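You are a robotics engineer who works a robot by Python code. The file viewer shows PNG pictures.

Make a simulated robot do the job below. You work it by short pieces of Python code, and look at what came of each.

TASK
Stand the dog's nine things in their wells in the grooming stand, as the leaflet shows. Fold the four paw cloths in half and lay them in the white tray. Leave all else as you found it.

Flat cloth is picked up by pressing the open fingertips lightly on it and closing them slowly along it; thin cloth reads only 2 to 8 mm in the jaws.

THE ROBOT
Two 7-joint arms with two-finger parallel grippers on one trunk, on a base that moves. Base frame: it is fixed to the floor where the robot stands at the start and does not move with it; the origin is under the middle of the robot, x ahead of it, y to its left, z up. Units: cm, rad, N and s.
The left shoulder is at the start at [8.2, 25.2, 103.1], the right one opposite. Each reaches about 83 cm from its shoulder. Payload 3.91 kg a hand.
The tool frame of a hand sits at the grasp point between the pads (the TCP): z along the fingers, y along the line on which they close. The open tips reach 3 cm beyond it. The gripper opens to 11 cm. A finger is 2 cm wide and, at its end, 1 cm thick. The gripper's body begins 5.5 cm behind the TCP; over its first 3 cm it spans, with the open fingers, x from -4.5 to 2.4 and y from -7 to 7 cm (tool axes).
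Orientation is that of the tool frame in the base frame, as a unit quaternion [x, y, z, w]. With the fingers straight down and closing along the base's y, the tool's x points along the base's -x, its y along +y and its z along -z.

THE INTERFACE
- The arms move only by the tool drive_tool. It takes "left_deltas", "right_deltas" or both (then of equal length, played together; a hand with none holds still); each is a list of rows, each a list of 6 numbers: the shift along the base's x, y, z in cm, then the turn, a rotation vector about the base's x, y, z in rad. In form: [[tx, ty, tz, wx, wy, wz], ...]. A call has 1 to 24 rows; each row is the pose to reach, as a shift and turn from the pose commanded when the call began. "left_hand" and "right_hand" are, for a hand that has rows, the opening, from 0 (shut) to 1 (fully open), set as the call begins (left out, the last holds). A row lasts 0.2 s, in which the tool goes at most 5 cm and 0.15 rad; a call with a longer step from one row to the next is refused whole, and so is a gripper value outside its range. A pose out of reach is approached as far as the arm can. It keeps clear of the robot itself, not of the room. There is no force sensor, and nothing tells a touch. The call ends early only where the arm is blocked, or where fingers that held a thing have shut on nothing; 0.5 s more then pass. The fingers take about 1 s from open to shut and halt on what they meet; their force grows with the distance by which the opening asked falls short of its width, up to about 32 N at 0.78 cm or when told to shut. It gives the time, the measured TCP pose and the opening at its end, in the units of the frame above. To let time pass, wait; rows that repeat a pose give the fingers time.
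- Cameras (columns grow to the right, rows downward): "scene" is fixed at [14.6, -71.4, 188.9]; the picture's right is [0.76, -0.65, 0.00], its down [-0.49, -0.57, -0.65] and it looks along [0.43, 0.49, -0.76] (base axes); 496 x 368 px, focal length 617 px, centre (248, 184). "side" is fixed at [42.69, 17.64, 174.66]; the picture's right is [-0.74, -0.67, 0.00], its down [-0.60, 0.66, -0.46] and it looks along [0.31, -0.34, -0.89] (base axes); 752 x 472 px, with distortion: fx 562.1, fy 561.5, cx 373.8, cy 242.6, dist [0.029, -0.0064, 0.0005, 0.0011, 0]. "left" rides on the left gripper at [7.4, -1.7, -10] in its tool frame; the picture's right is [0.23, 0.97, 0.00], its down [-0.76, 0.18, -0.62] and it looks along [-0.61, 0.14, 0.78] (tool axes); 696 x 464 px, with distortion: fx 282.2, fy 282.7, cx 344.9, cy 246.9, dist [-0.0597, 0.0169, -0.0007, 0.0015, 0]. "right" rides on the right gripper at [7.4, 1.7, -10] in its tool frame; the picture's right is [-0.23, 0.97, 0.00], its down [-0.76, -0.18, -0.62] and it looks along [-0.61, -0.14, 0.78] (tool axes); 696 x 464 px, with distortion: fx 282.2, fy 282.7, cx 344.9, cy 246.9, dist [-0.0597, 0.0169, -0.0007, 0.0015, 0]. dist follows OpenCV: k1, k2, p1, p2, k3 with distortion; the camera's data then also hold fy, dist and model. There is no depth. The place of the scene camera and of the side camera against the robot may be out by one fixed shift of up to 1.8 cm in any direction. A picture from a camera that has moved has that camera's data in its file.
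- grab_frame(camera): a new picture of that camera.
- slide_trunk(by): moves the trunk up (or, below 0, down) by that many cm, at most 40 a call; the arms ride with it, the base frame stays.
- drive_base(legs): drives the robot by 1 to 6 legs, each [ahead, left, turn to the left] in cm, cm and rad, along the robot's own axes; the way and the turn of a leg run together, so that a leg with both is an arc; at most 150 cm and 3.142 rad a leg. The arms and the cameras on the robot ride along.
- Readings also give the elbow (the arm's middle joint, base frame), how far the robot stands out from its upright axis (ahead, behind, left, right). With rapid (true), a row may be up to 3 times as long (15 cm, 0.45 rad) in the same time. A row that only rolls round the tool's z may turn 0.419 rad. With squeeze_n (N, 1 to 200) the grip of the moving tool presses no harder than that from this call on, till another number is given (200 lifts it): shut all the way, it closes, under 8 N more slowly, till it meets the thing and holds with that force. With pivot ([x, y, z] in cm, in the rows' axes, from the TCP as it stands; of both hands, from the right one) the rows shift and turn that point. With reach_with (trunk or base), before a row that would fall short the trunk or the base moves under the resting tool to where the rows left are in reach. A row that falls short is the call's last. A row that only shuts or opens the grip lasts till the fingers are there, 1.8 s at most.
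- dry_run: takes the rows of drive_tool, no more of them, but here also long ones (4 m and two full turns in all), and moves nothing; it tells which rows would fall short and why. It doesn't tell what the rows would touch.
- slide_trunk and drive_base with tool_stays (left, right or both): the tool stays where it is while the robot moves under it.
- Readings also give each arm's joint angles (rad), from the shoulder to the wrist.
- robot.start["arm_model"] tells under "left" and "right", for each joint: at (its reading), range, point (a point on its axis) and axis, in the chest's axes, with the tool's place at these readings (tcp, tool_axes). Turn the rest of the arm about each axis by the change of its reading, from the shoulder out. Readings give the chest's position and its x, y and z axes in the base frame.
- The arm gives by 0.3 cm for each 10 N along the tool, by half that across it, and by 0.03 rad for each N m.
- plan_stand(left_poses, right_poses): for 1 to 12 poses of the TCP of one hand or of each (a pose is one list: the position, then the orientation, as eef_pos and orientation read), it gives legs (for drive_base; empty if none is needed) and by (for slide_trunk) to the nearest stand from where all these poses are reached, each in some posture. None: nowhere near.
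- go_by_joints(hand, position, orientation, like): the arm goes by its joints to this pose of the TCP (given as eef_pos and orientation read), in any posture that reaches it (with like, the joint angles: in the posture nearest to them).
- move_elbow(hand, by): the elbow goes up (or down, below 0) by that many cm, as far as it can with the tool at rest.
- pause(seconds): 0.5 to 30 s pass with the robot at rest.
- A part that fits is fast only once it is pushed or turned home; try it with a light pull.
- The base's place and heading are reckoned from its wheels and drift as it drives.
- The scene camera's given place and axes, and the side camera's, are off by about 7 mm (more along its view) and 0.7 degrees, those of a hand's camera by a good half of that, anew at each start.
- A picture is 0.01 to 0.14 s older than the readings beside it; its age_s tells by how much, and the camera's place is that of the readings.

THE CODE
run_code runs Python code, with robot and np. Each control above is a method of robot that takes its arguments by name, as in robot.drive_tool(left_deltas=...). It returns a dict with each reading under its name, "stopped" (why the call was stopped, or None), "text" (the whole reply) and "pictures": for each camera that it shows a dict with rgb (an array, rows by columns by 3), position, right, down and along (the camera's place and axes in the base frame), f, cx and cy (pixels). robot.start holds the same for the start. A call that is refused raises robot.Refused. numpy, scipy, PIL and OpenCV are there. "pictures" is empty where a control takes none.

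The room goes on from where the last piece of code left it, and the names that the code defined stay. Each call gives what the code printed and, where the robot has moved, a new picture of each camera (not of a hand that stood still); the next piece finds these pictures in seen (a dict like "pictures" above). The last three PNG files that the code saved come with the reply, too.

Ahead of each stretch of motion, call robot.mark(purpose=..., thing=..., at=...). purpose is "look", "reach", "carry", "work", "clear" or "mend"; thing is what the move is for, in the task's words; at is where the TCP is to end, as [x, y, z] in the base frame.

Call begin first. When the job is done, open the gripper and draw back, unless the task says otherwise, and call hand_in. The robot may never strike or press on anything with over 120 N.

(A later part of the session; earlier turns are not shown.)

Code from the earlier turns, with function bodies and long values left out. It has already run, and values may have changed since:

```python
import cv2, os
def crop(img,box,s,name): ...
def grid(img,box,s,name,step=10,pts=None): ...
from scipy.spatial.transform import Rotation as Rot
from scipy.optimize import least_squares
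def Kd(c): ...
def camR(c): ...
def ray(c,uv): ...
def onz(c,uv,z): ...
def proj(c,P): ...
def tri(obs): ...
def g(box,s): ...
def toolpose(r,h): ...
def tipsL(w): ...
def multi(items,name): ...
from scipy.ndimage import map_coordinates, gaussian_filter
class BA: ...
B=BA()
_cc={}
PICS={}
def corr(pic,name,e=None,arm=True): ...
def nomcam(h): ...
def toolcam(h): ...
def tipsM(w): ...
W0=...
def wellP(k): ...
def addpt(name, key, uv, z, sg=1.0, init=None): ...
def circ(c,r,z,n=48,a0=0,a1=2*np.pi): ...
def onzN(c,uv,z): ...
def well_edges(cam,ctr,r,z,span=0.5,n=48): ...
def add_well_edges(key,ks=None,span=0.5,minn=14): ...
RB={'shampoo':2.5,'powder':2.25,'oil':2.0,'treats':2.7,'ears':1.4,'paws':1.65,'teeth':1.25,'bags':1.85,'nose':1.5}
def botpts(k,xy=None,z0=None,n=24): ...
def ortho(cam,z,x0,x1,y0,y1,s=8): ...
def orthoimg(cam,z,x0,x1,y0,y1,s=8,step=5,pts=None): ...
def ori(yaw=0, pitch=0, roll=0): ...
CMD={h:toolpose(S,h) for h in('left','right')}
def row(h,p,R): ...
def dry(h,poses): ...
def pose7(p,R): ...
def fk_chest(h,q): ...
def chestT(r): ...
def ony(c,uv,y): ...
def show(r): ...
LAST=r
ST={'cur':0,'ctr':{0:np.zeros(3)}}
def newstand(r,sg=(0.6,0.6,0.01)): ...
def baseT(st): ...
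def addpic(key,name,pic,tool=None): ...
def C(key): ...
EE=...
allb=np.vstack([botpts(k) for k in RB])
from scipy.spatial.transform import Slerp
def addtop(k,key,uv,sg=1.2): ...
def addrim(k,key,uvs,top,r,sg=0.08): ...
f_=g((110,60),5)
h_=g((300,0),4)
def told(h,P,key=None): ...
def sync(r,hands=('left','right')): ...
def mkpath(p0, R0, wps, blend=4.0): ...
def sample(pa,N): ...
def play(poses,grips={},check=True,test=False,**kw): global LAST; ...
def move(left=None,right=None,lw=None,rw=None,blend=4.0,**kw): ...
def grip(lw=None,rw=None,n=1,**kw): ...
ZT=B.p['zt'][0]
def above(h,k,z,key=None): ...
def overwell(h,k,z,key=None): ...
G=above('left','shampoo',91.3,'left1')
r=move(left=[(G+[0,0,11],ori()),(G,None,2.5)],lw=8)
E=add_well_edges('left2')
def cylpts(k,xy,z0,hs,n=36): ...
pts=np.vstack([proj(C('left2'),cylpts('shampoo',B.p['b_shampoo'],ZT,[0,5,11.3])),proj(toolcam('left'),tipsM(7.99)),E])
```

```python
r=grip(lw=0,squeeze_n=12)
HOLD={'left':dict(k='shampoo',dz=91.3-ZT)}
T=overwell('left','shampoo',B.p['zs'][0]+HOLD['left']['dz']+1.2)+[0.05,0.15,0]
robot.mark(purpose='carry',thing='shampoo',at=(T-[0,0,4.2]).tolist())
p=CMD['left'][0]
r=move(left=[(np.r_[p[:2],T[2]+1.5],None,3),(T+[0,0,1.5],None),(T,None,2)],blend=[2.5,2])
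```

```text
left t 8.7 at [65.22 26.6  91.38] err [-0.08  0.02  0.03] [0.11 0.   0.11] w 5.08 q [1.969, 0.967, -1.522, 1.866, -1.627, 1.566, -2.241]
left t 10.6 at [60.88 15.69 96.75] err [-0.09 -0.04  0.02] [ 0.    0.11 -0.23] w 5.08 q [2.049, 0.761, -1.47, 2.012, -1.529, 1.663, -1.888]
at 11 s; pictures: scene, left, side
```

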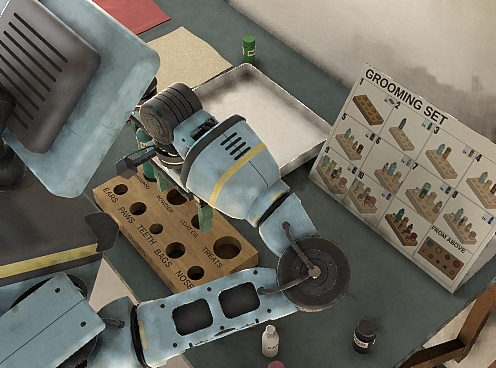

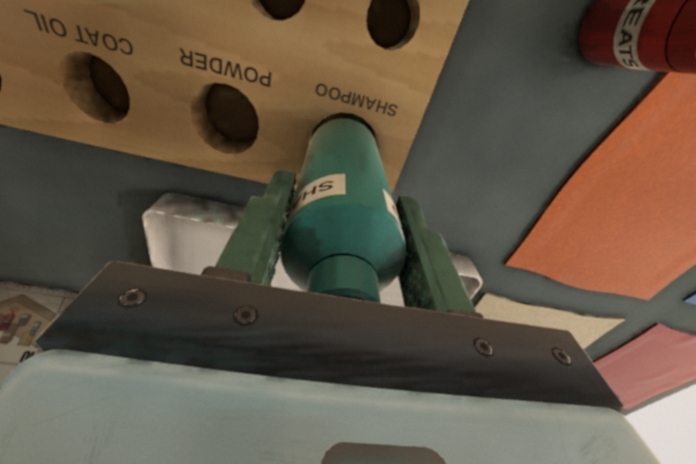

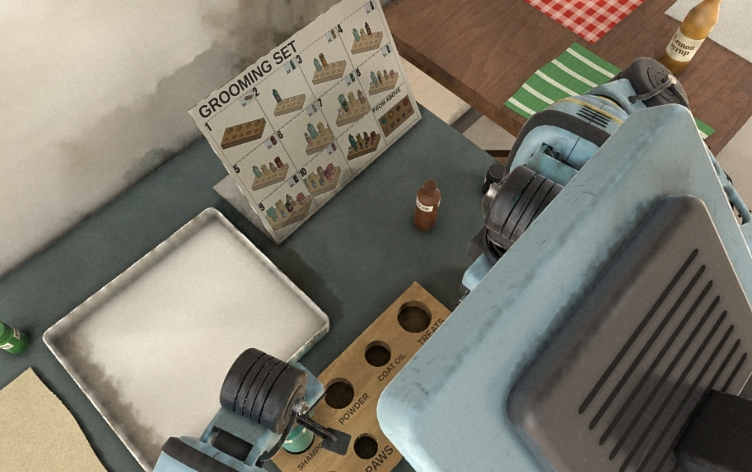

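```python
def sil(cam,xy,z0,r,h1,tilt=(0,0),h0=0.3):
    # silhouette points and outward directions of an upright cylinder (foot arc and two sides)
    o=np.array(cam['position']);c0=np.r_[xy,z0];ax=np.r_[tilt,1.]
    d=o-c0;d=d-ax*(d@ax)/(ax@ax);D=np.linalg.norm(d[:2]);a0=np.arctan2(d[1],d[0]);al=np.arccos(min(r/D,0.99))
    P=[];N=[]
    for t in np.linspace(a0-al,a0+al,21):
        n=np.array([np.cos(t),np.sin(t),0]);P.append(c0+r*n);N.append(n)
    for t in(a0-al,a0+al):
        n=np.array([np.cos(t),np.sin(t),0])
        for hh in np.linspace(h0,h1,10): P.append(c0+ax*hh+r*n);N.append(n)
    return np.array(P),np.array(N)
def fitcyl(cam,xy,z0,r,h1,span=0.35,tsg=0.01,rsg=0.03):
    img=cam['rgb'].astype(float);G=[gaussian_filter(img[...,i],0.6) for i in range(3)]
    x=np.r_[xy,0,0,r];x0=x.copy()
    for it in range(4):
        P,N=sil(cam,x[:2],z0,x[4],h1,x[2:4]);sp=span if it<2 else 0.15;ss=np.linspace(-sp,sp,29);E=[];nn=[];W=[]
        for p,n in zip(P,N):
            uv=proj(cam,p+ss[:,None]*n);v=np.array([map_coordinates(g_,[uv[:,1],uv[:,0]],order=1) for g_ in G])
            dv=np.linalg.norm(np.gradient(gaussian_filter(v,(0,1.2)),axis=1),axis=0);sc=dv*np.exp(-0.5*(ss/sp*1.1)**2);i=int(np.argmax(sc))
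            while 0<i<28 and max(dv[i-1],dv[i+1])>dv[i]: i+=1 if dv[i+1]>dv[i-1] else -1
            t=uv[-1]-uv[0];nn.append(t/np.linalg.norm(t));E.append(uv[i]);W.append(0 if i in(0,28) else min(1,dv[i]/(np.linalg.norm(t)/28)/8))
        E=np.array(E);nn=np.array(nn);W=np.array(W)
        f=lambda x:np.r_[W*np.sum((proj(cam,sil(cam,x[:2],z0,x[4],h1,x[2:4])[0])-E)*nn,1)/0.8,x[2:4]/tsg,(x[4]-r)/rsg]
        o=least_squares(f,x,loss='soft_l1');x=o.x
    return x,E[W>0],float(np.sqrt(np.mean(o.fun**2)))
NP={'n':2}
def newpic(h,wells=True,span=0.5,ks=None):
    NP['n']+=1;key=f"{h}{NP['n']}";addpic(key,h,seen[h],toolpose(LAST,h));E=np.zeros((0,2))
    if wells:
        for sp in(span,0.25):
            E=add_well_edges(key,ks=ks,span=sp,minn=10);old=B.res;B.res={k:v for k,v in old.items() if k.endswith('@'+key)};B.solve(free=['e_'+key],verbose=sp==0.25);B.res=old
        print(key,'e',B.p['e_'+key].round(3).tolist(),[k for k in B.res if k.endswith('@'+key)])
    return key,E
def toolworld(key):
    q=PICS[key];h=q['name'];R,t=baseT(q['st']);e=B.p['e_'+key];p,Rt=q['tool'];cp_=np.array(q['pic']['position'])
    Re=cv2.Rodrigues(e[3:].copy())[0]
    return R@(cp_+Re@(p-cp_)+B.p['arm_'+h]+e[:3])+t,Rot.from_matrix(R@Re)*Rt
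FILLED=[]
def align(h,h1=None):
    H=HOLD[h];k=H['k'];key,E=newpic(h,ks=[w for w in W0 if w not in FILLED]);_cc.clear();cam=C(key);p,Rt=toolworld(key)
    z0=p[2]-H['dz'];xy=p[:2]+H.get('off',np.zeros(2))
    x,E2,rms=fitcyl(cam,xy,z0,RB[k],h1 or max(H['dz']-4,1.5));w=B.p['w_'+k]
    d=w[:2]-x[:2];print(k,'tcp',p,'foot',x[:2],'z0 over stand',round(z0-B.p['zs'][0],2),'tilt deg',np.degrees(x[2:4]),'r',round(x[4],3),'rms',round(rms,2),'-> shift',d)
    P=sil(cam,x[:2],z0,x[4],max(H['dz']-4,1.5),x[2:4])[0];uv=proj(cam,P);c0=uv.mean(0).astype(int)
    box=(max(c0[0]-75,0),max(c0[1]-60,0),c0[0]+75,c0[1]+60)
    multi([(cam['rgb'],box,5,None),(cam['rgb'],box,5,np.vstack([uv,proj(cam,circ(w,w[2],B.p['zs'][0],72))]))],'a.png')
    return d,z0,key
RB['shampoo']=2.53
d,z0,key=align('left')
cam=C('left2');w=B.p['w_shampoo'];t_=g((70,0),3.6)
for uv in [t_(205,150),t_(250,270),t_(340,345),t_(420,370),t_(205,50)]:
    print([ (dep,round(float(np.linalg.norm(onz(cam,uv,B.p['zs'][0]-dep)[:2]-w[:2])),2)) for dep in(2.5,2.75,3,3.25,3.5)])
```

```text
cost 35.5 n 153 {'we_paws@left3': 1.3}
left3 e [-0.12, -0.055, 0.129, -0.0, 0.003, 0.001] ['we_powder@left3', 'we_oil@left3', 'we_ears@left3', 'we_shampoo@left3', 'we_paws@left3']
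shampoo tcp [60.43 15.56 96.88] foot [60.02 15.31] z0 over stand 1.32 tilt deg [ 0.04 -0.22] r 2.334 rms 1.26 -> shift [0.6  0.18]
[(2.5, 2.47), (2.75, 2.63), (3, 2.79), (3.25, 2.95), (3.5, 3.1)]
[(2.5, 2.66), (2.75, 2.81), (3, 2.97), (3.25, 3.13), (3.5, 3.29)]
[(2.5, 2.6), (2.75, 2.71), (3, 2.83), (3.25, 2.95), (3.5, 3.07)]
[(2.5, 2.63), (2.75, 2.69), (3, 2.75), (3.25, 2.81), (3.5, 2.88)]
[(2.5, 2.49), (2.75, 2.62), (3, 2.75), (3.25, 2.88), (3.5, 3.01)]
at 11 s; pictures: a.png
```

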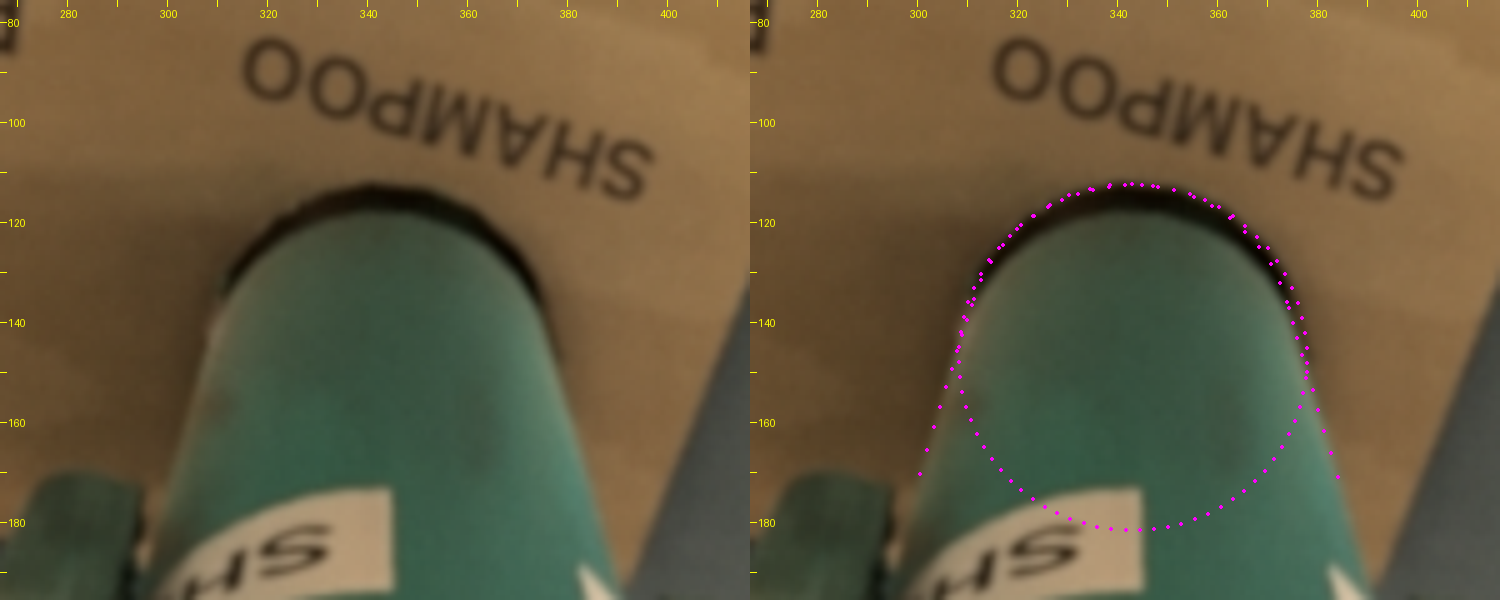

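```python
def fitcyl(cam,xy,z0,r,h1,span=0.4,tsg=0.008,rsg=0.04):
    img=cam['rgb'].astype(float);G=[gaussian_filter(img[...,i],0.6) for i in range(3)]
    x=np.r_[xy,0,0,r]
    for it in range(4):
        P,N=sil(cam,x[:2],z0,x[4],h1,x[2:4]);sp=span if it<2 else 0.17;ss=np.linspace(-sp,sp,33);E=[];nn=[];W=[]
        for p,n in zip(P,N):
            uv=proj(cam,p+ss[:,None]*n);v=np.array([map_coordinates(g_,[uv[:,1],uv[:,0]],order=1) for g_ in G]);t=uv[-1]-uv[0];px=np.linalg.norm(t)/32
            dv=np.linalg.norm(np.gradient(gaussian_filter(v,(0,0.5/px)),axis=1),axis=0)/px
            c_=[i for i in range(1,32) if dv[i]>=dv[i-1] and dv[i]>dv[i+1] and dv[i]>max(0.4*dv.max(),4.5)]
            i=c_[0] if c_ else 16
            nn.append(t/np.linalg.norm(t));E.append(uv[i]);W.append(min(1,dv[i]/9) if c_ else 0)
        E=np.array(E);nn=np.array(nn);W=np.array(W)
        f=lambda x:np.r_[W*np.sum((proj(cam,sil(cam,x[:2],z0,x[4],h1,x[2:4])[0])-E)*nn,1)/0.8,3*x[2:4]/tsg,3*(x[4]-r)/rsg]
        def fr(x):
            q=f(x);q[:-3]=np.sign(q[:-3])*np.sqrt(np.log1p(q[:-3]**2));return q
        o=least_squares(fr,x);x=o.x
    return x,E[W>0],float(np.sqrt(np.mean(o.fun**2)))
def align(h,h1=None,key=None,**kw):
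    H=HOLD[h];k=H['k']
    if key is None: key,E=newpic(h,ks=[w for w in W0 if w not in FILLED])
    _cc.clear();cam=C(key);p,Rt=toolworld(key)
    z0=p[2]-H['dz'];xy=p[:2]+H.get('off',np.zeros(2));h1=h1 or max(H['dz']-4,1.5)
    x,E2,rms=fitcyl(cam,xy,z0,RB[k],h1,**kw);w=B.p['w_'+k]
    d=w[:2]-x[:2];print(k,key,'tcp',p,'foot',x[:2],'z0 over stand',round(z0-B.p['zs'][0],2),'tilt deg',np.degrees(x[2:4]),'r',round(x[4],3),'rms',round(rms,2),'-> shift',d,'by tcp',w[:2]-xy)
    P=sil(cam,x[:2],z0,x[4],h1,x[2:4])[0];uv=proj(cam,P);c0=uv.mean(0).astype(int)
    box=(max(c0[0]-75,0),max(c0[1]-60,0),c0[0]+75,c0[1]+60)
    multi([(cam['rgb'],box,5,E2),(cam['rgb'],box,5,np.vstack([uv,proj(cam,circ(w,w[2],B.p['zs'][0],72))]))],'a.png')
    return d,z0,key
d,z0,key=align('left',key='left3')
x,E,rms=fitcyl(C('left2'),B.p['b_shampoo'][:2],ZT,2.53,8.5);print(x,rms,toolworld('left2')[0],toolworld('left2')[1].apply([0,0,1]))
print(toolworld('left3')[1].apply([0,0,1]).round(4))
```

```text
shampoo left3 tcp [60.43 15.56 96.88] foot [60.56 15.42] z0 over stand 1.32 tilt deg [0.03 0.02] r 2.528 rms 0.36 -> shift [0.06 0.08] by tcp [ 0.19 -0.06]
[65.   26.34 -0.    0.    2.54] 0.621919918910305 [64.85 26.2  91.33] [-0. -0. -1.]
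[-0. -0. -1.]
at 11 s; pictures: a.png
```

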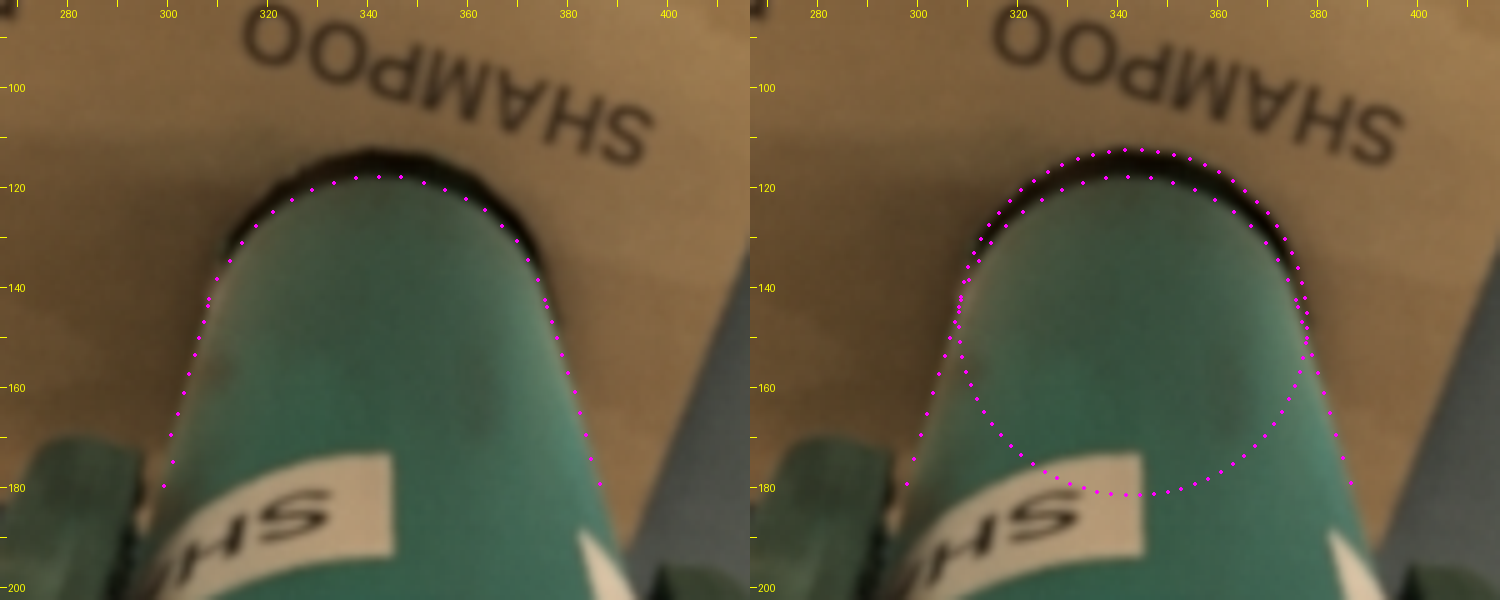

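```python
DEPTH=2.8
def insert(h,d,z0,extra=0.1):
    p=CMD[h][0]+np.r_[d,0];gap=z0-B.p['zs'][0]
    wp=[(p-[0,0,max(gap-0.6,0.05)],None,1.0),(p-[0,0,gap+DEPTH+extra],None,0.9)]
    return move(**{h:wp},blend=0.3)
r=insert('left',np.array([0.08,0.07]),z0)
```

```text
left t 12.3 at [60.97 15.77 92.93] err [-0.08 -0.03  0.42] [ 0.   -0.23 -0.11] w 5.08 q [1.977, 0.766, -1.504, 2.016, -1.616, 1.606, -1.894]
at 12 s; pictures: scene, left, side
```

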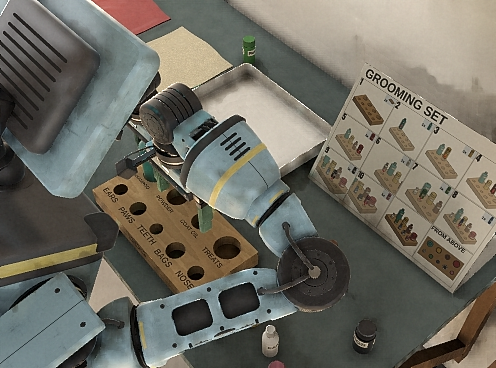

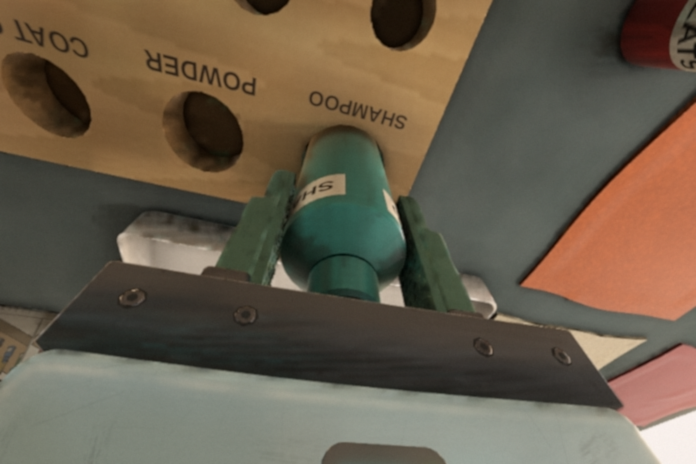

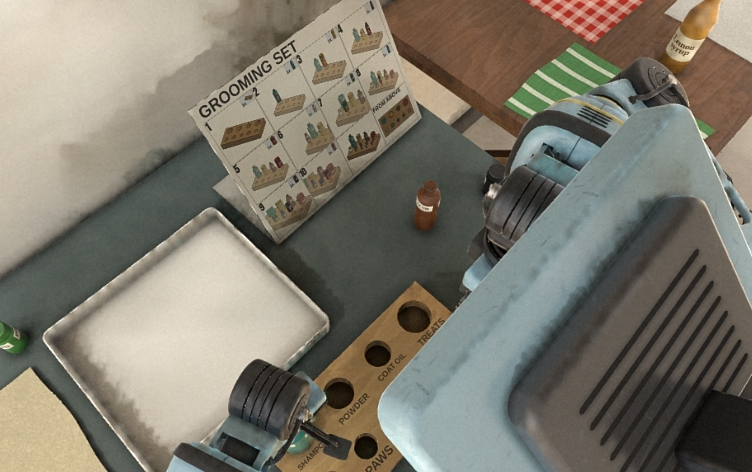

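```python
DEPTH=2.5
robot.mark(purpose='clear',thing='shampoo',at=(CMD['left'][0]+[0,0,10]).tolist())
r=grip(lw=7.5);FILLED.append('shampoo')
p=CMD['left'][0];GL=above('left','treats',ZT+7.6)+[0.1,0.1,0]
robot.mark(purpose='reach',thing='treats',at=GL.tolist())
r=move(left=[(p+[0,0,11],None),(np.r_[GL[:2],100],None),(GL,None,2.5)],lw=8,blend=[2.5,5])
GR=above('right','powder',ZT+9.0,'right1')
robot.mark(purpose='reach',thing='powder',at=GR.tolist())
r=move(right=[(GR+[0,0,10],ori()),(GR,None,2.5)],rw=6.8)
```

```text
left t 13.1 at [60.96 15.75 92.53] err [-0.09 -0.05  0.02] [ 0.   -0.23 -0.11] w 7.47 q [1.972, 0.766, -1.508, 2.018, -1.625, 1.6, -1.894]
left t 16.4 at [48.24 33.88 88.78] err [-0.11  0.02  0.04] [ 0.23 -0.23 -0.23] w 7.97 q [1.775, 1.511, -1.478, 2.417, -1.726, 1.463, -2.229]
right t 18.7 at [ 54.73 -24.85  90.22] err [-0.02  0.02 -0.06] [0. 0. 0.] w 6.82 q [1.895, 0.983, -1.511, 2.264, 1.457, -1.573, 1.276]
at 19 s; pictures: scene, right, left, side
```

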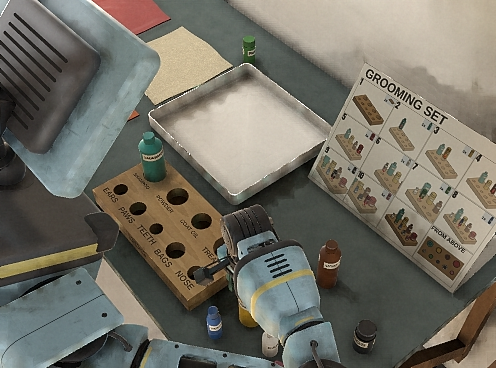

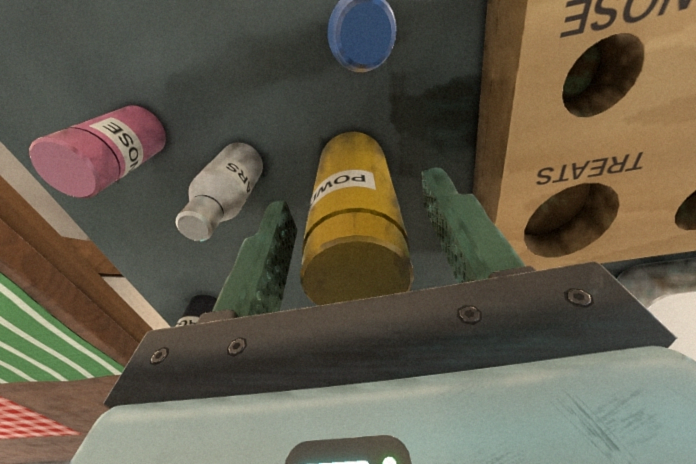

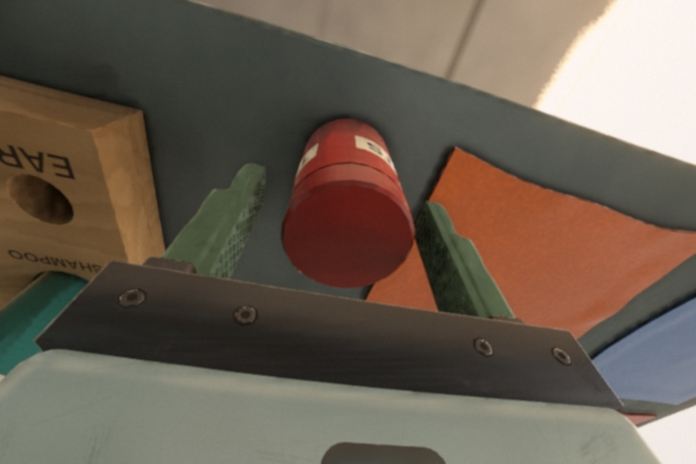

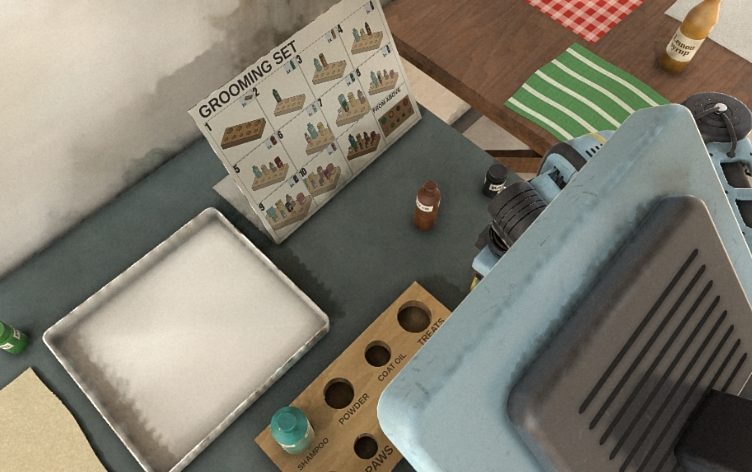

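```python
def pregrasp(h,k,wells=True):
    key,E=newpic(h,wells=wells,ks=[w for w in W0 if w not in FILLED]);_cc.clear();p,Rt=toolworld(key);dz=p[2]-B.p['zt'][0]
    x,E2,rms=fitcyl(C(key),B.p['b_'+k][:2],B.p['zt'][0],RB[k],min(B.p['b_'+k][2]*0.6,7))
    off=x[:2]-p[:2];print(k,'tcp',p,'bottle',x[:2],'off',off,'tilt',np.degrees(x[2:4]),'r',round(x[4],2),'rms',round(rms,2),'dz',round(dz,2))
    uv=proj(C(key),sil(C(key),x[:2],B.p['zt'][0],x[4],5)[0])
    grid(seen[h]['rgb'],(240,90,460,310),4,f'pre_{h}.png',pts=np.vstack([uv]))
    yt=Rt.apply([0,1,0])[:2];HOLD[h]=dict(k=k,dz=dz,off=off-yt*(off@yt));return off,key
offL,_=pregrasp('left','treats');offR,keyR=pregrasp('right','powder')
def carry_to_well(h,via=(),gap=1.2,lift=2.5,R=None,bias=(0,0)):
    H=HOLD[h];k=H['k'];T=overwell(h,k,B.p['zs'][0]+H['dz']+gap)-np.r_[H['off'],0]+np.r_[bias,0];p=CMD[h][0]
    robot.mark(purpose='carry',thing=NAME[k],at=(T-[0,0,gap+DEPTH]).tolist())
    wp=[(np.r_[p[:2],T[2]+lift],None,3.5)]+list(via)+[(T+[0,0,min(lift,2.5)],R),(T,None,2)]
    return move(**{h:wp},blend=[3]+[6]*len(via)+[2.2])
NAME=dict(shampoo='shampoo',powder='powder',oil='coat oil',treats='treats',ears='ears bottle',paws='paws jar',teeth='teeth bottle',bags='bags jar',nose='nose jar')
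assert np.abs(offR).max()<0.45
r=grip(rw=0,squeeze_n=12)
r=carry_to_well('right')
```

```text
cost 12.7 n 48 {}
left4 e [0.209, -0.303, 0.217, -0.004, -0.0, -0.0] ['we_ears@left4']
treats tcp [48.16 33.45 89.03] bottle [47.95 33.46] off [-0.2  0. ] tilt [-0.    0.09] r 2.7 rms 0.85 dz 7.87
cost 17.2 n 114 {}
right5 e [-0.375, 0.262, 0.02, 0.0, 0.001, 0.002] ['we_treats@right5', 'we_nose@right5', 'we_oil@right5']
powder tcp [ 54.19 -24.27  90.2 ] bottle [ 54.54 -24.36] off [ 0.35 -0.09] tilt [-0.01  0.08] r 2.26 rms 0.61 dz 9.04
right t 21.0 at [ 54.72 -24.87  90.27] err [-0.03  0.   -0.01] [0.   0.   0.11] w 4.66 q [1.895, 0.983, -1.51, 2.264, 1.459, -1.573, 1.276]
right t 24.1 at [60.08  6.33 95.66] err [-0.08  0.   -0.02] [-0.11 -0.23  0.  ] w 4.66 q [2.056, -0.007, -1.513, 1.517, 1.566, -1.63, 1.524]
at 24 s; pictures: scene, right, side, pre_left.png, pre_right.png
```

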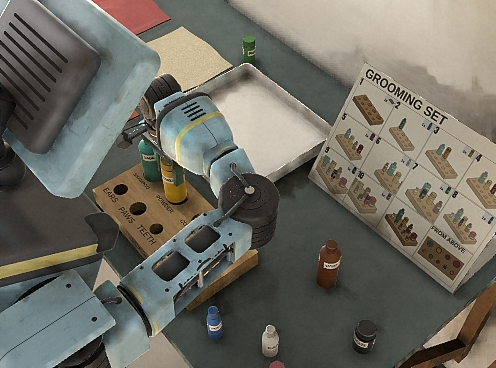

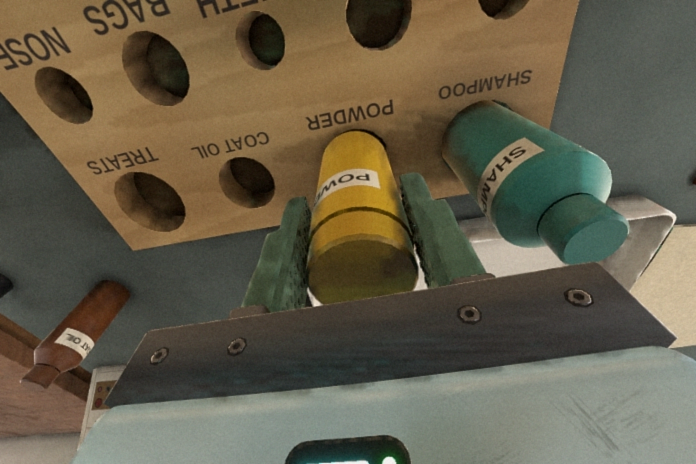

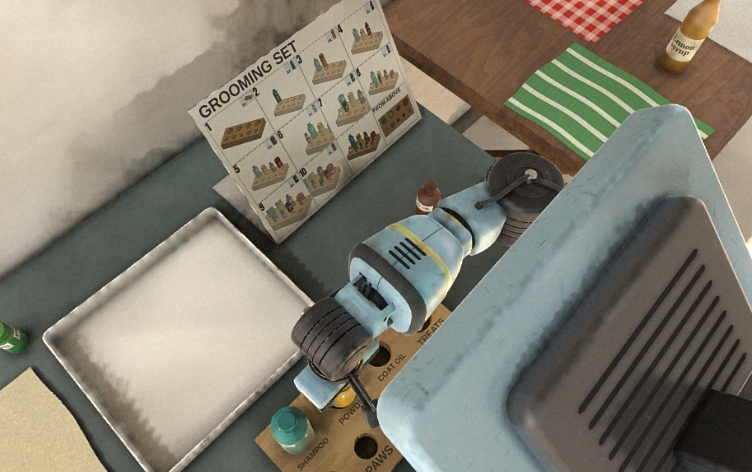

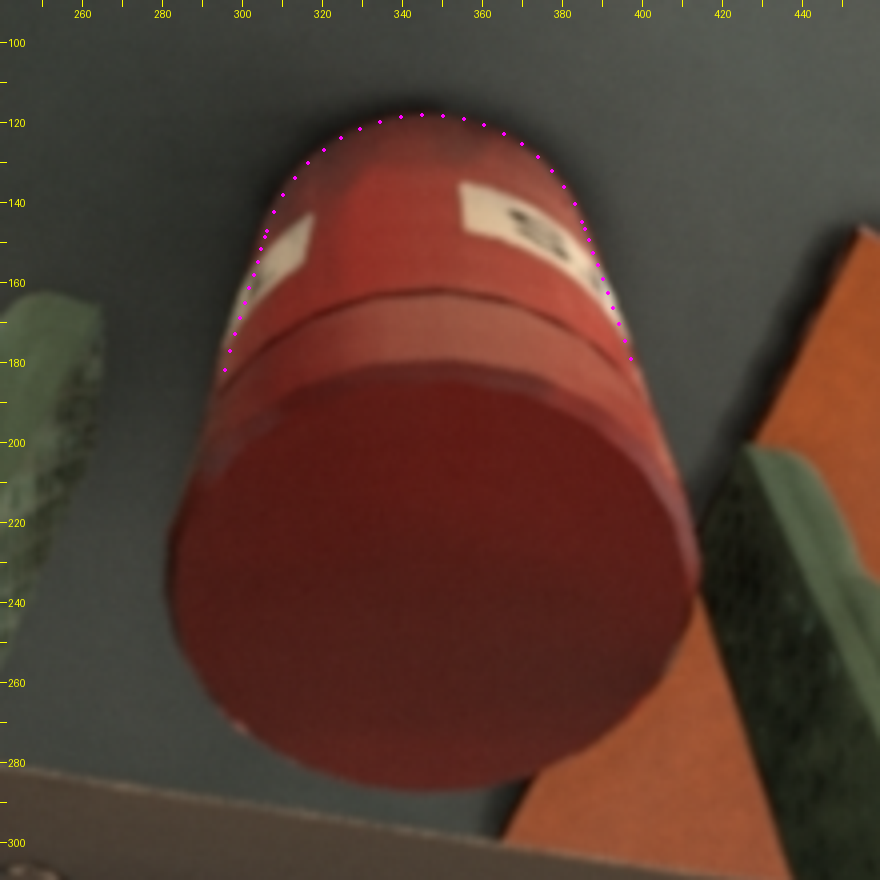

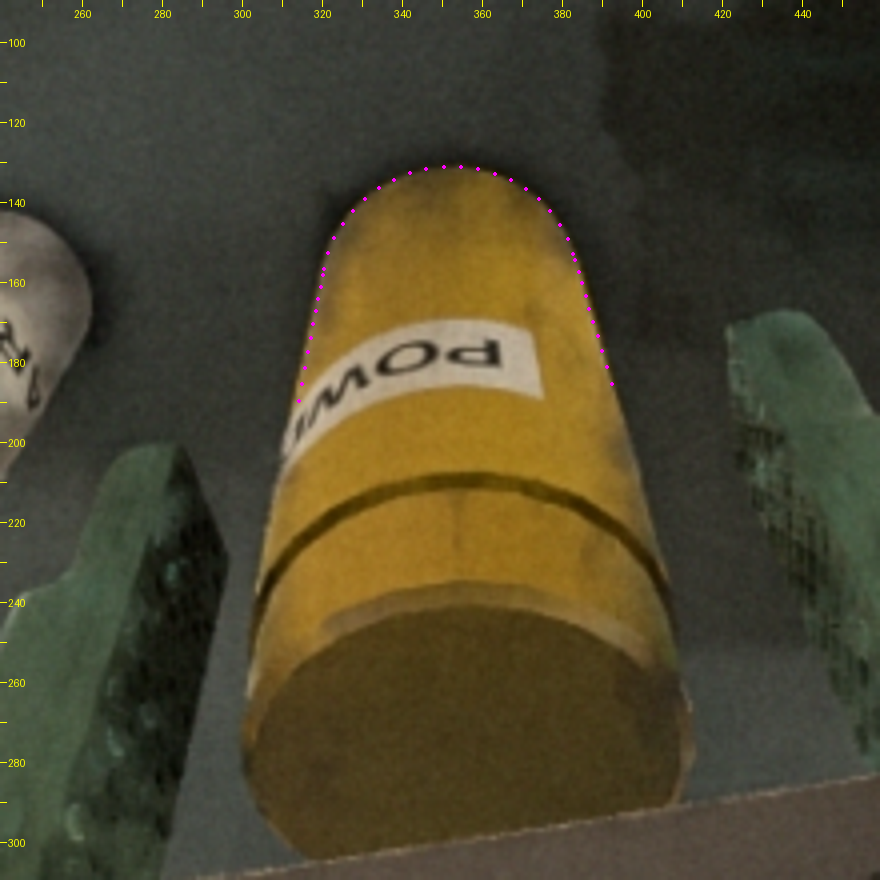

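```python
d,z0,key=align('right')
```

```text
cost 40.2 n 277 {}
right6 e [-0.389, -0.234, 0.002, 0.001, 0.002, 0.004] ['we_oil@right6', 'we_treats@right6', 'we_paws@right6', 'we_teeth@right6', 'we_bags@right6', 'we_nose@right6', 'we_ears@right6']
powder right6 tcp [59.52  6.44 95.61] foot [59.91  6.49] z0 over stand 1.16 tilt deg [-0.06  0.02] r 2.271 rms 0.48 -> shift [0.45 0.15] by tcp [0.48 0.2 ]
at 24 s; pictures: a.png
```

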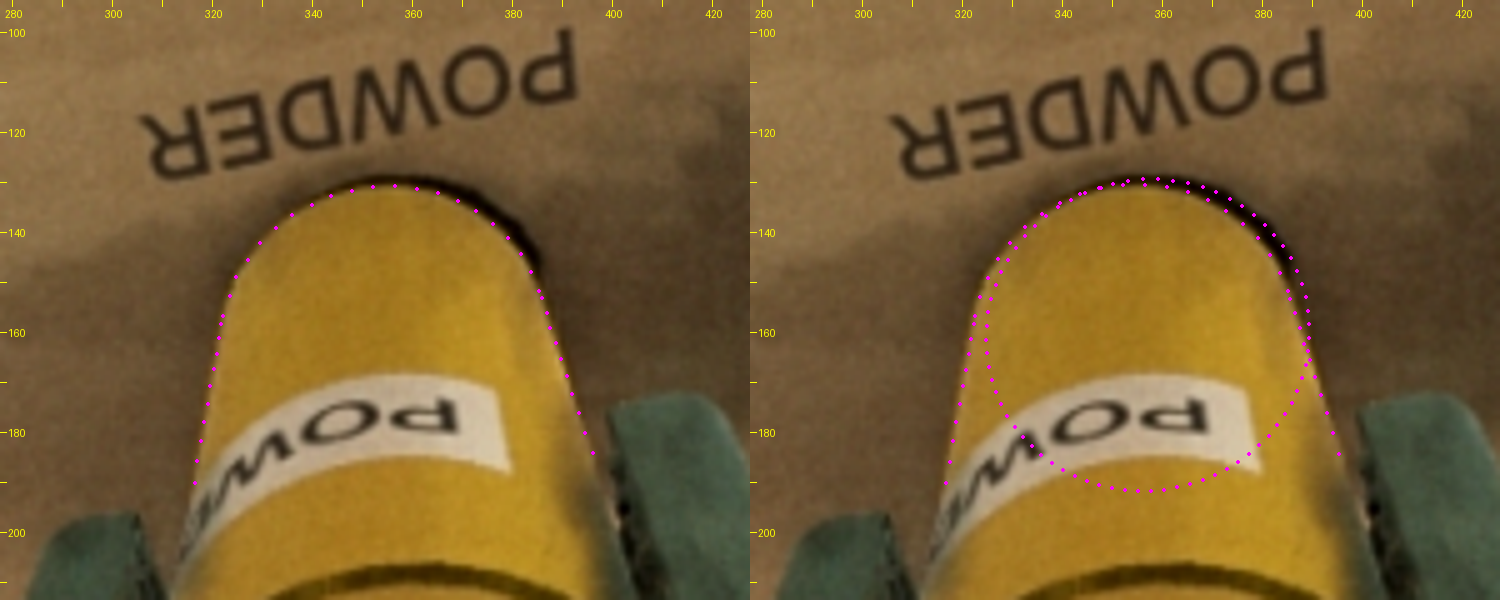

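```python
r=insert('right',d+[0.03,0],z0,extra=0.15)
```

```text
right t 25.5 at [60.58  6.48 91.94] err [-0.05  0.    0.07] [-0.11 -0.23  0.  ] w 4.66 q [1.997, -0.012, -1.555, 1.494, 1.508, -1.585, 1.504]
at 26 s; pictures: scene, right, side
```

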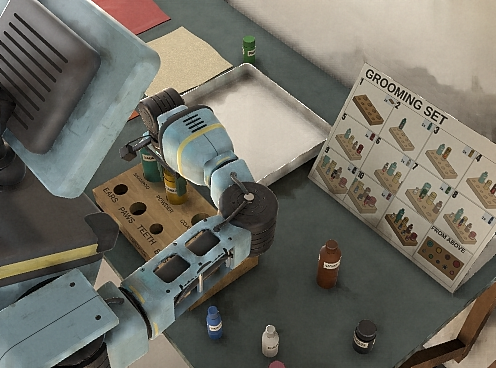

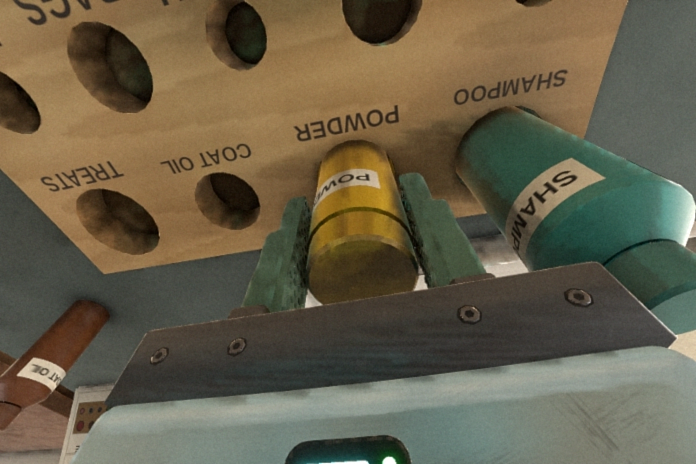

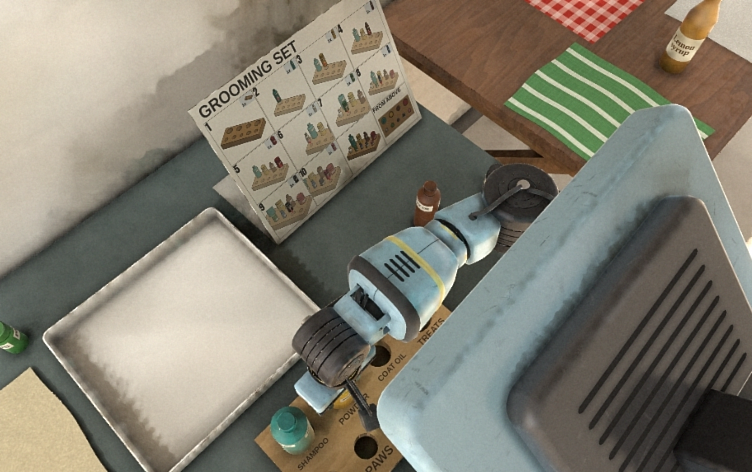

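```python
def release(h,w):
    k=HOLD[h]['k'];robot.mark(purpose='clear',thing=NAME[k],at=(CMD[h][0]+[0,0,8]).tolist())
    r=grip(**{h[0]+'w':w});FILLED.append(k);return r
r=release('right',6.4)
p=CMD['right'][0];GR=above('right','oil',ZT+8.8)+[0.3,-0.1,0]
robot.mark(purpose='reach',thing='coat oil',at=GR.tolist())
r=move(right=[(p+[0,0,8.5],None),(np.r_[GR[:2],100],None),(GR,None,2.5)],blend=[2,3])
off,key=None,None
```

```text
right t 26.1 at [60.58  6.48 91.84] err [-0.05  0.   -0.03] [-0.11 -0.23  0.  ] w 6.37 q [1.995, -0.014, -1.555, 1.492, 1.506, -1.583, 1.503]
right t 29.9 at [ 72.04 -28.73  89.94] err [-0.01  0.03 -0.05] [0.   0.11 0.  ] w 6.37 q [1.925, 0.763, -1.494, 1.55, 1.478, -1.559, 0.78]
at 30 s; pictures: scene, right, side
```

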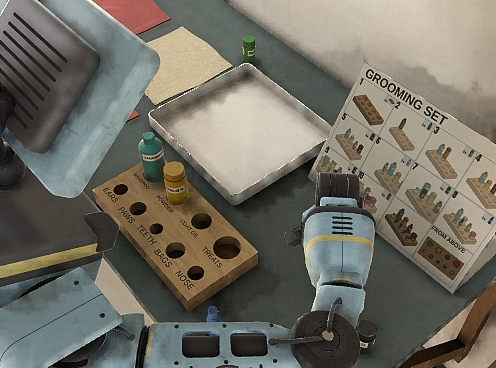

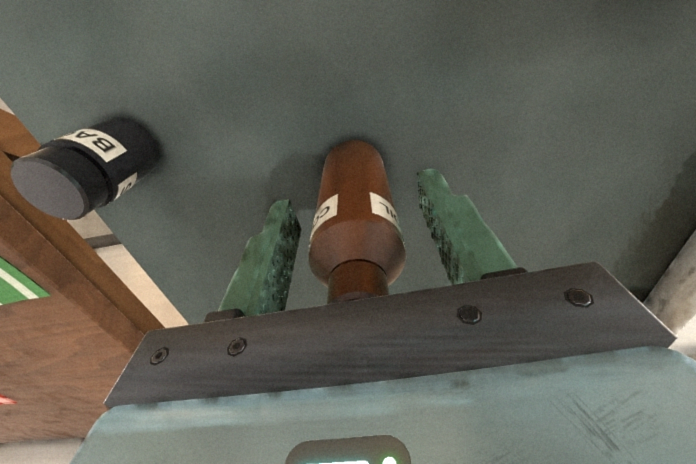

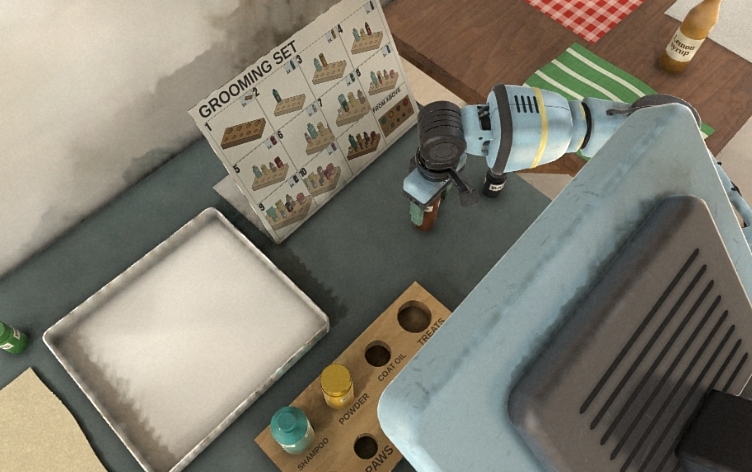

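```python
off,key=pregrasp('right','oil')
```

```text
cost 0.0 n 6 {}
right7 e [0.0, 0.0, 0.0, 0.0, 0.0, 0.0] []
oil tcp [ 71.88 -28.43  89.91] bottle [ 72.45 -28.5 ] off [ 0.57 -0.08] tilt [0.02 0.01] r 2.01 rms 0.79 dz 8.75
at 30 s; pictures: pre_right.png
```

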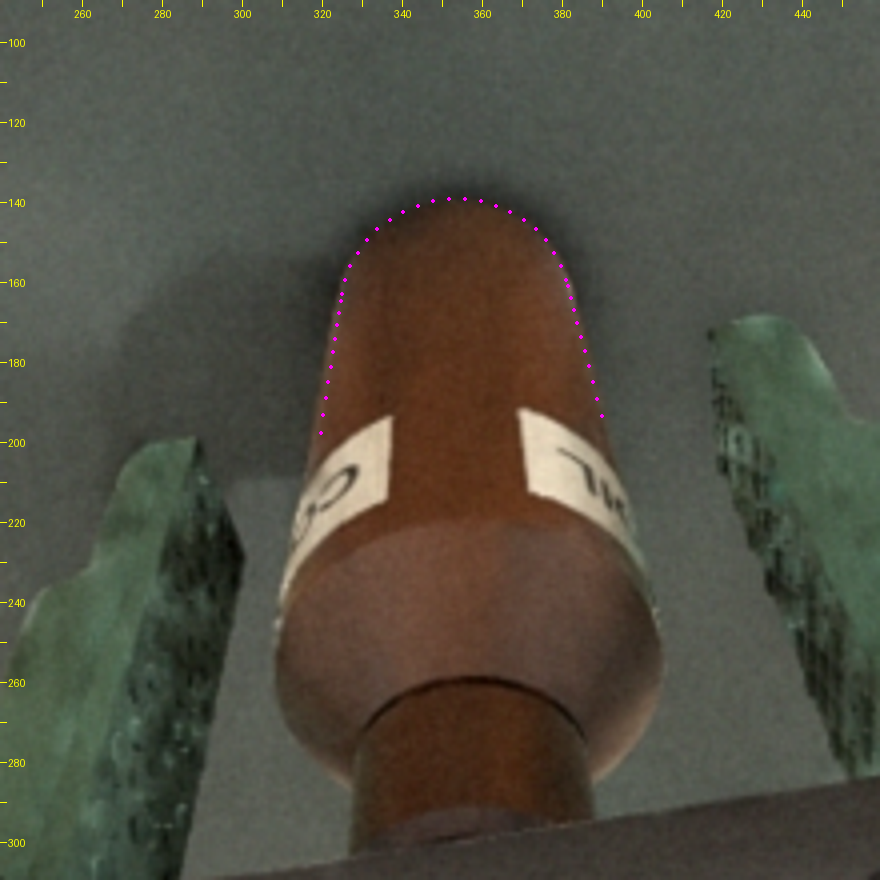

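```python
def addcyl(k,key,h1=None,span=0.5,xy=None):
    _cc.clear();cam=C(key);h1=h1 or min(B.p['b_'+k][2]*0.55,6)
    x,E,rms=fitcyl(cam,B.p['b_'+k][:2] if xy is None else xy,B.p['zt'][0],RB[k],h1,span=span)
    P,N=sil(cam,x[:2],B.p['zt'][0],x[4],h1);uv=proj(cam,P);n=proj(cam,P+0.05*N)-uv;n/=np.linalg.norm(n,axis=1)[:,None]
    B.add('r_'+k,RB[k],0.08)
    B.res[f'cyl_{k}@{key}']=lambda:np.sum((proj(C(key),sil(C(key),B.p['b_'+k][:2],B.p['zt'][0],B.p['r_'+k][0],h1)[0])-uv)*n,1)[::2]/1.5
    print(k,key,x,round(rms,2));return uv
u1=addcyl('oil','right7',xy=[72.4,-28.5]);u2=addcyl('bags','right7',xy=B.p['b_bags'][:2]+[0.6,-0.1],h1=2.5)
u3=addcyl('powder','right5');u4=addcyl('ears','right5',h1=3);u5=addcyl('nose','right5',h1=2);addcyl('treats','left4');addcyl('shampoo','left2')
multi([(PICS['right7']['pic']['rgb'],(0,100,180,240),4,np.vstack([u2])),(PICS['right5']['pic']['rgb'],(20,90,280,250),3.5,np.vstack([u4,u5]))],'a.png')
grid(PICS['right5']['pic']['rgb'],(310,0,420,90),6,'b.png')
```

```text
oil right7 [ 72.45 -28.51   0.    -0.     2.01] 0.8
bags right7 [ 67.21 -42.89  -0.    -0.     1.85] 0.72
powder right5 [ 54.54 -24.37  -0.     0.     2.27] 0.59
ears right5 [ 52.6  -31.94  -0.    -0.     1.43] 0.72
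nose right5 [ 48.88 -37.64  -0.    -0.     1.54] 0.76
treats left4 [47.96 33.41 -0.   -0.    2.71] 0.81
shampoo left2 [65.   26.34 -0.    0.    2.54] 0.5
at 30 s; pictures: a.png, b.png
```

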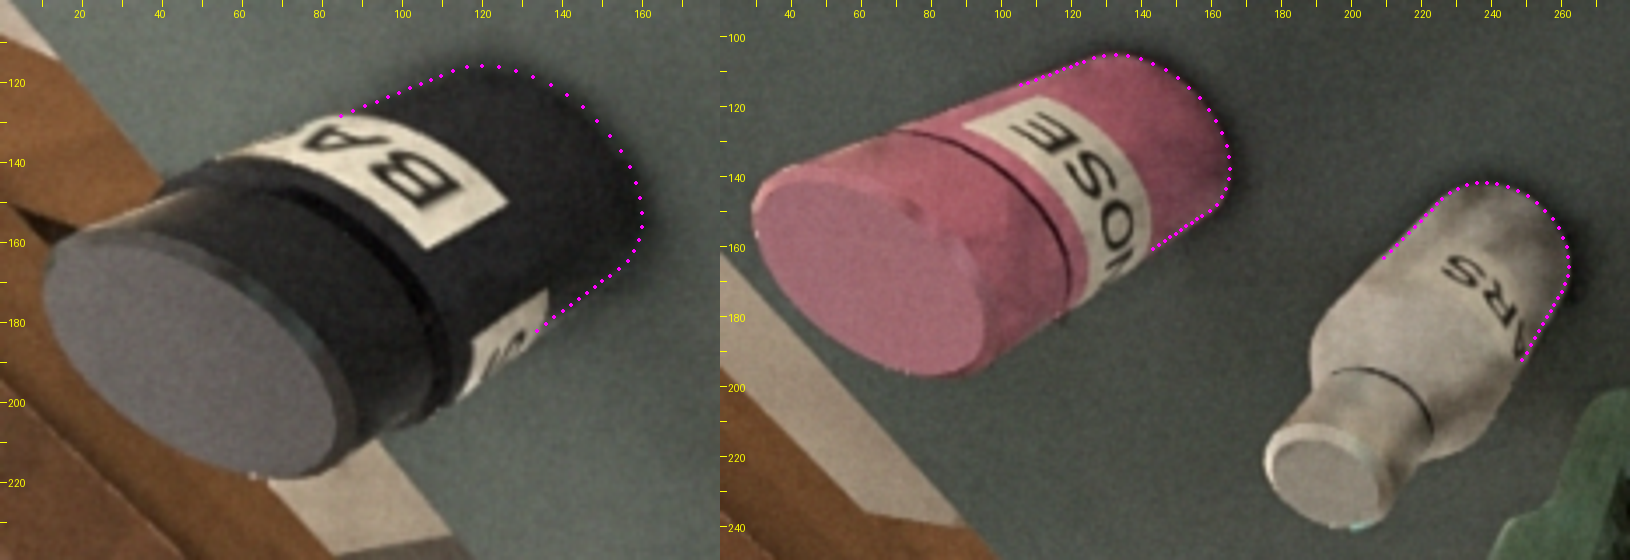

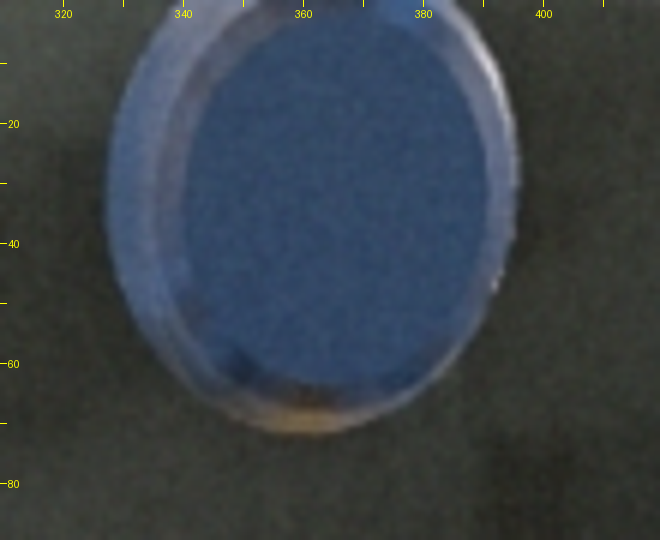

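```python
addtop('bags','right7',(190/4-0.5,100+357/4-0.5),1.5)
addtop('nose','right5',(20+(872-720)/3.5-0.5,90+277/3.5-0.5),1.5);addtop('ears','right5',(20+(1324-720)/3.5-0.5,90+480/3.5-0.5),1.5);addtop('teeth','right5',(365.3,33),1.5)
for k in B.sg:
    if k.startswith('e_'): B.sg[k]=np.array([0.25]*3+[0.004]*3)
import time;t0=time.time();B.solve();print(time.time()-t0)
for n in B.p:
    if n[:2] in('ba','e_','zs','zt','ar','b_','ca','r_'): print(n,B.p[n].round(3).tolist())
ZT=B.p['zt'][0]
_cc.clear();p,_=toolworld('right7');off=B.p['b_oil'][:2]-p[:2];print(off,p[2]-ZT)
p4,_=toolworld('left4');print('treats',B.p['b_treats'][:2]-p4[:2],p4[2]-ZT)
```

```text
cost 231.9 n 3217 {'c_nr@right0': 2.2, 'we_paws@scene0': 1.6, 'bt_nose@right0': 1.5, 'bt_treats@left0': 1.5, 'we_paws@left3': 1.3, 'bt_bags@right7': 1.3}
9.74506688117981
cam_scene [0.046, -1.49, 0.62, -0.007, 0.004, -0.008]
cam_side [-0.425, -0.295, -0.434, -0.004, -0.003, 0.0]
cam_left [-0.028, 0.247, 0.217, -0.007, -0.003, -0.005]
arm_left [0.023, -0.178, 0.051]
cam_right [-0.486, 0.177, 0.014, -0.004, 0.001, 0.004]
arm_right [-0.06, 0.143, -0.074]
e_right0 [0.08, -0.024, 0.055, 0.001, -0.001, 0.001]
e_left0 [-0.084, -0.043, -0.012, 0.002, 0.001, -0.001]
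zs [85.242]
zt [80.954]
b_oil [71.825, -28.515, 12.641]
b_bags [66.641, -42.966, 6.879]
b_powder [54.706, -24.564, 11.718]
b_ears [52.737, -32.217, 8.303]
b_nose [48.984, -38.032, 6.733]
b_teeth [47.177, -22.703, 8.804]
b_shampoo [65.089, 26.482, 14.619]
b_treats [48.032, 33.702, 8.8]
b_paws [107.644, 37.061, 7.063]
base1 [-0.314, 0.071, 0.0]
e_left1 [-0.011, 0.015, -0.149, -0.0, -0.0, -0.001]
e_right1 [0.283, 0.104, -0.068, 0.001, -0.002, -0.001]
e_left2 [-0.013, -0.18, -0.06, -0.0, 0.002, 0.001]
e_left3 [-0.04, 0.006, 0.019, 0.0, 0.002, 0.0]
e_left4 [0.183, -0.075, 0.282, -0.0, 0.001, -0.001]
e_right5 [-0.082, 0.204, 0.065, -0.002, 0.001, 0.002]
e_right6 [-0.08, -0.128, -0.04, 0.001, 0.001, 0.003]
e_right7 [-0.296, 0.067, -0.128, -0.0, 0.004, 0.0]
r_oil [1.991]
r_bags [1.858]
r_powder [2.301]
r_ears [1.436]
r_nose [1.554]
r_treats [2.751]
r_shampoo [2.541]
[ 0.49 -0.07] 8.7562151583045
treats [-0.08  0.01] 8.168515491650652
at 30 s; pictures: none, as the robot has not moved
```

```python
HOLD['left'].update(dz=8.05,off=np.array([-0.1,0]));RB.update(treats=2.75,ears=1.44,nose=1.55,bags=1.87)
p=CMD['right'][0]+[0.45,-0.05,0]
r=play({'right':[(p,ori())]},check=False)
r=grip(rw=0,squeeze_n=12)
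HOLD['right'].update(dz=8.76,off=np.array([0.05,0]))
r=carry_to_well('right',bias=(0.15,0.05))
```

```text
right t 30.5 at [ 72.46 -28.78  89.99] err [-0.04  0.03 -0.  ] [0.   0.11 0.  ] w 6.37 q [1.925, 0.756, -1.492, 1.529, 1.48, -1.559, 0.77]
right t 33.2 at [ 72.46 -28.8   90.01] err [-0.04  0.01  0.02] [-0.11  0.    0.  ] w 4.09 q [1.925, 0.756, -1.492, 1.529, 1.478, -1.56, 0.77]
right t 36.0 at [60.64 -2.38 95.32] err [-0.04  0.03  0.04] [-0.34  0.   -0.11] w 4.09 q [2.023, 0.246, -1.485, 1.742, 1.555, -1.658, 1.494]
at 36 s; pictures: scene, right, side
```

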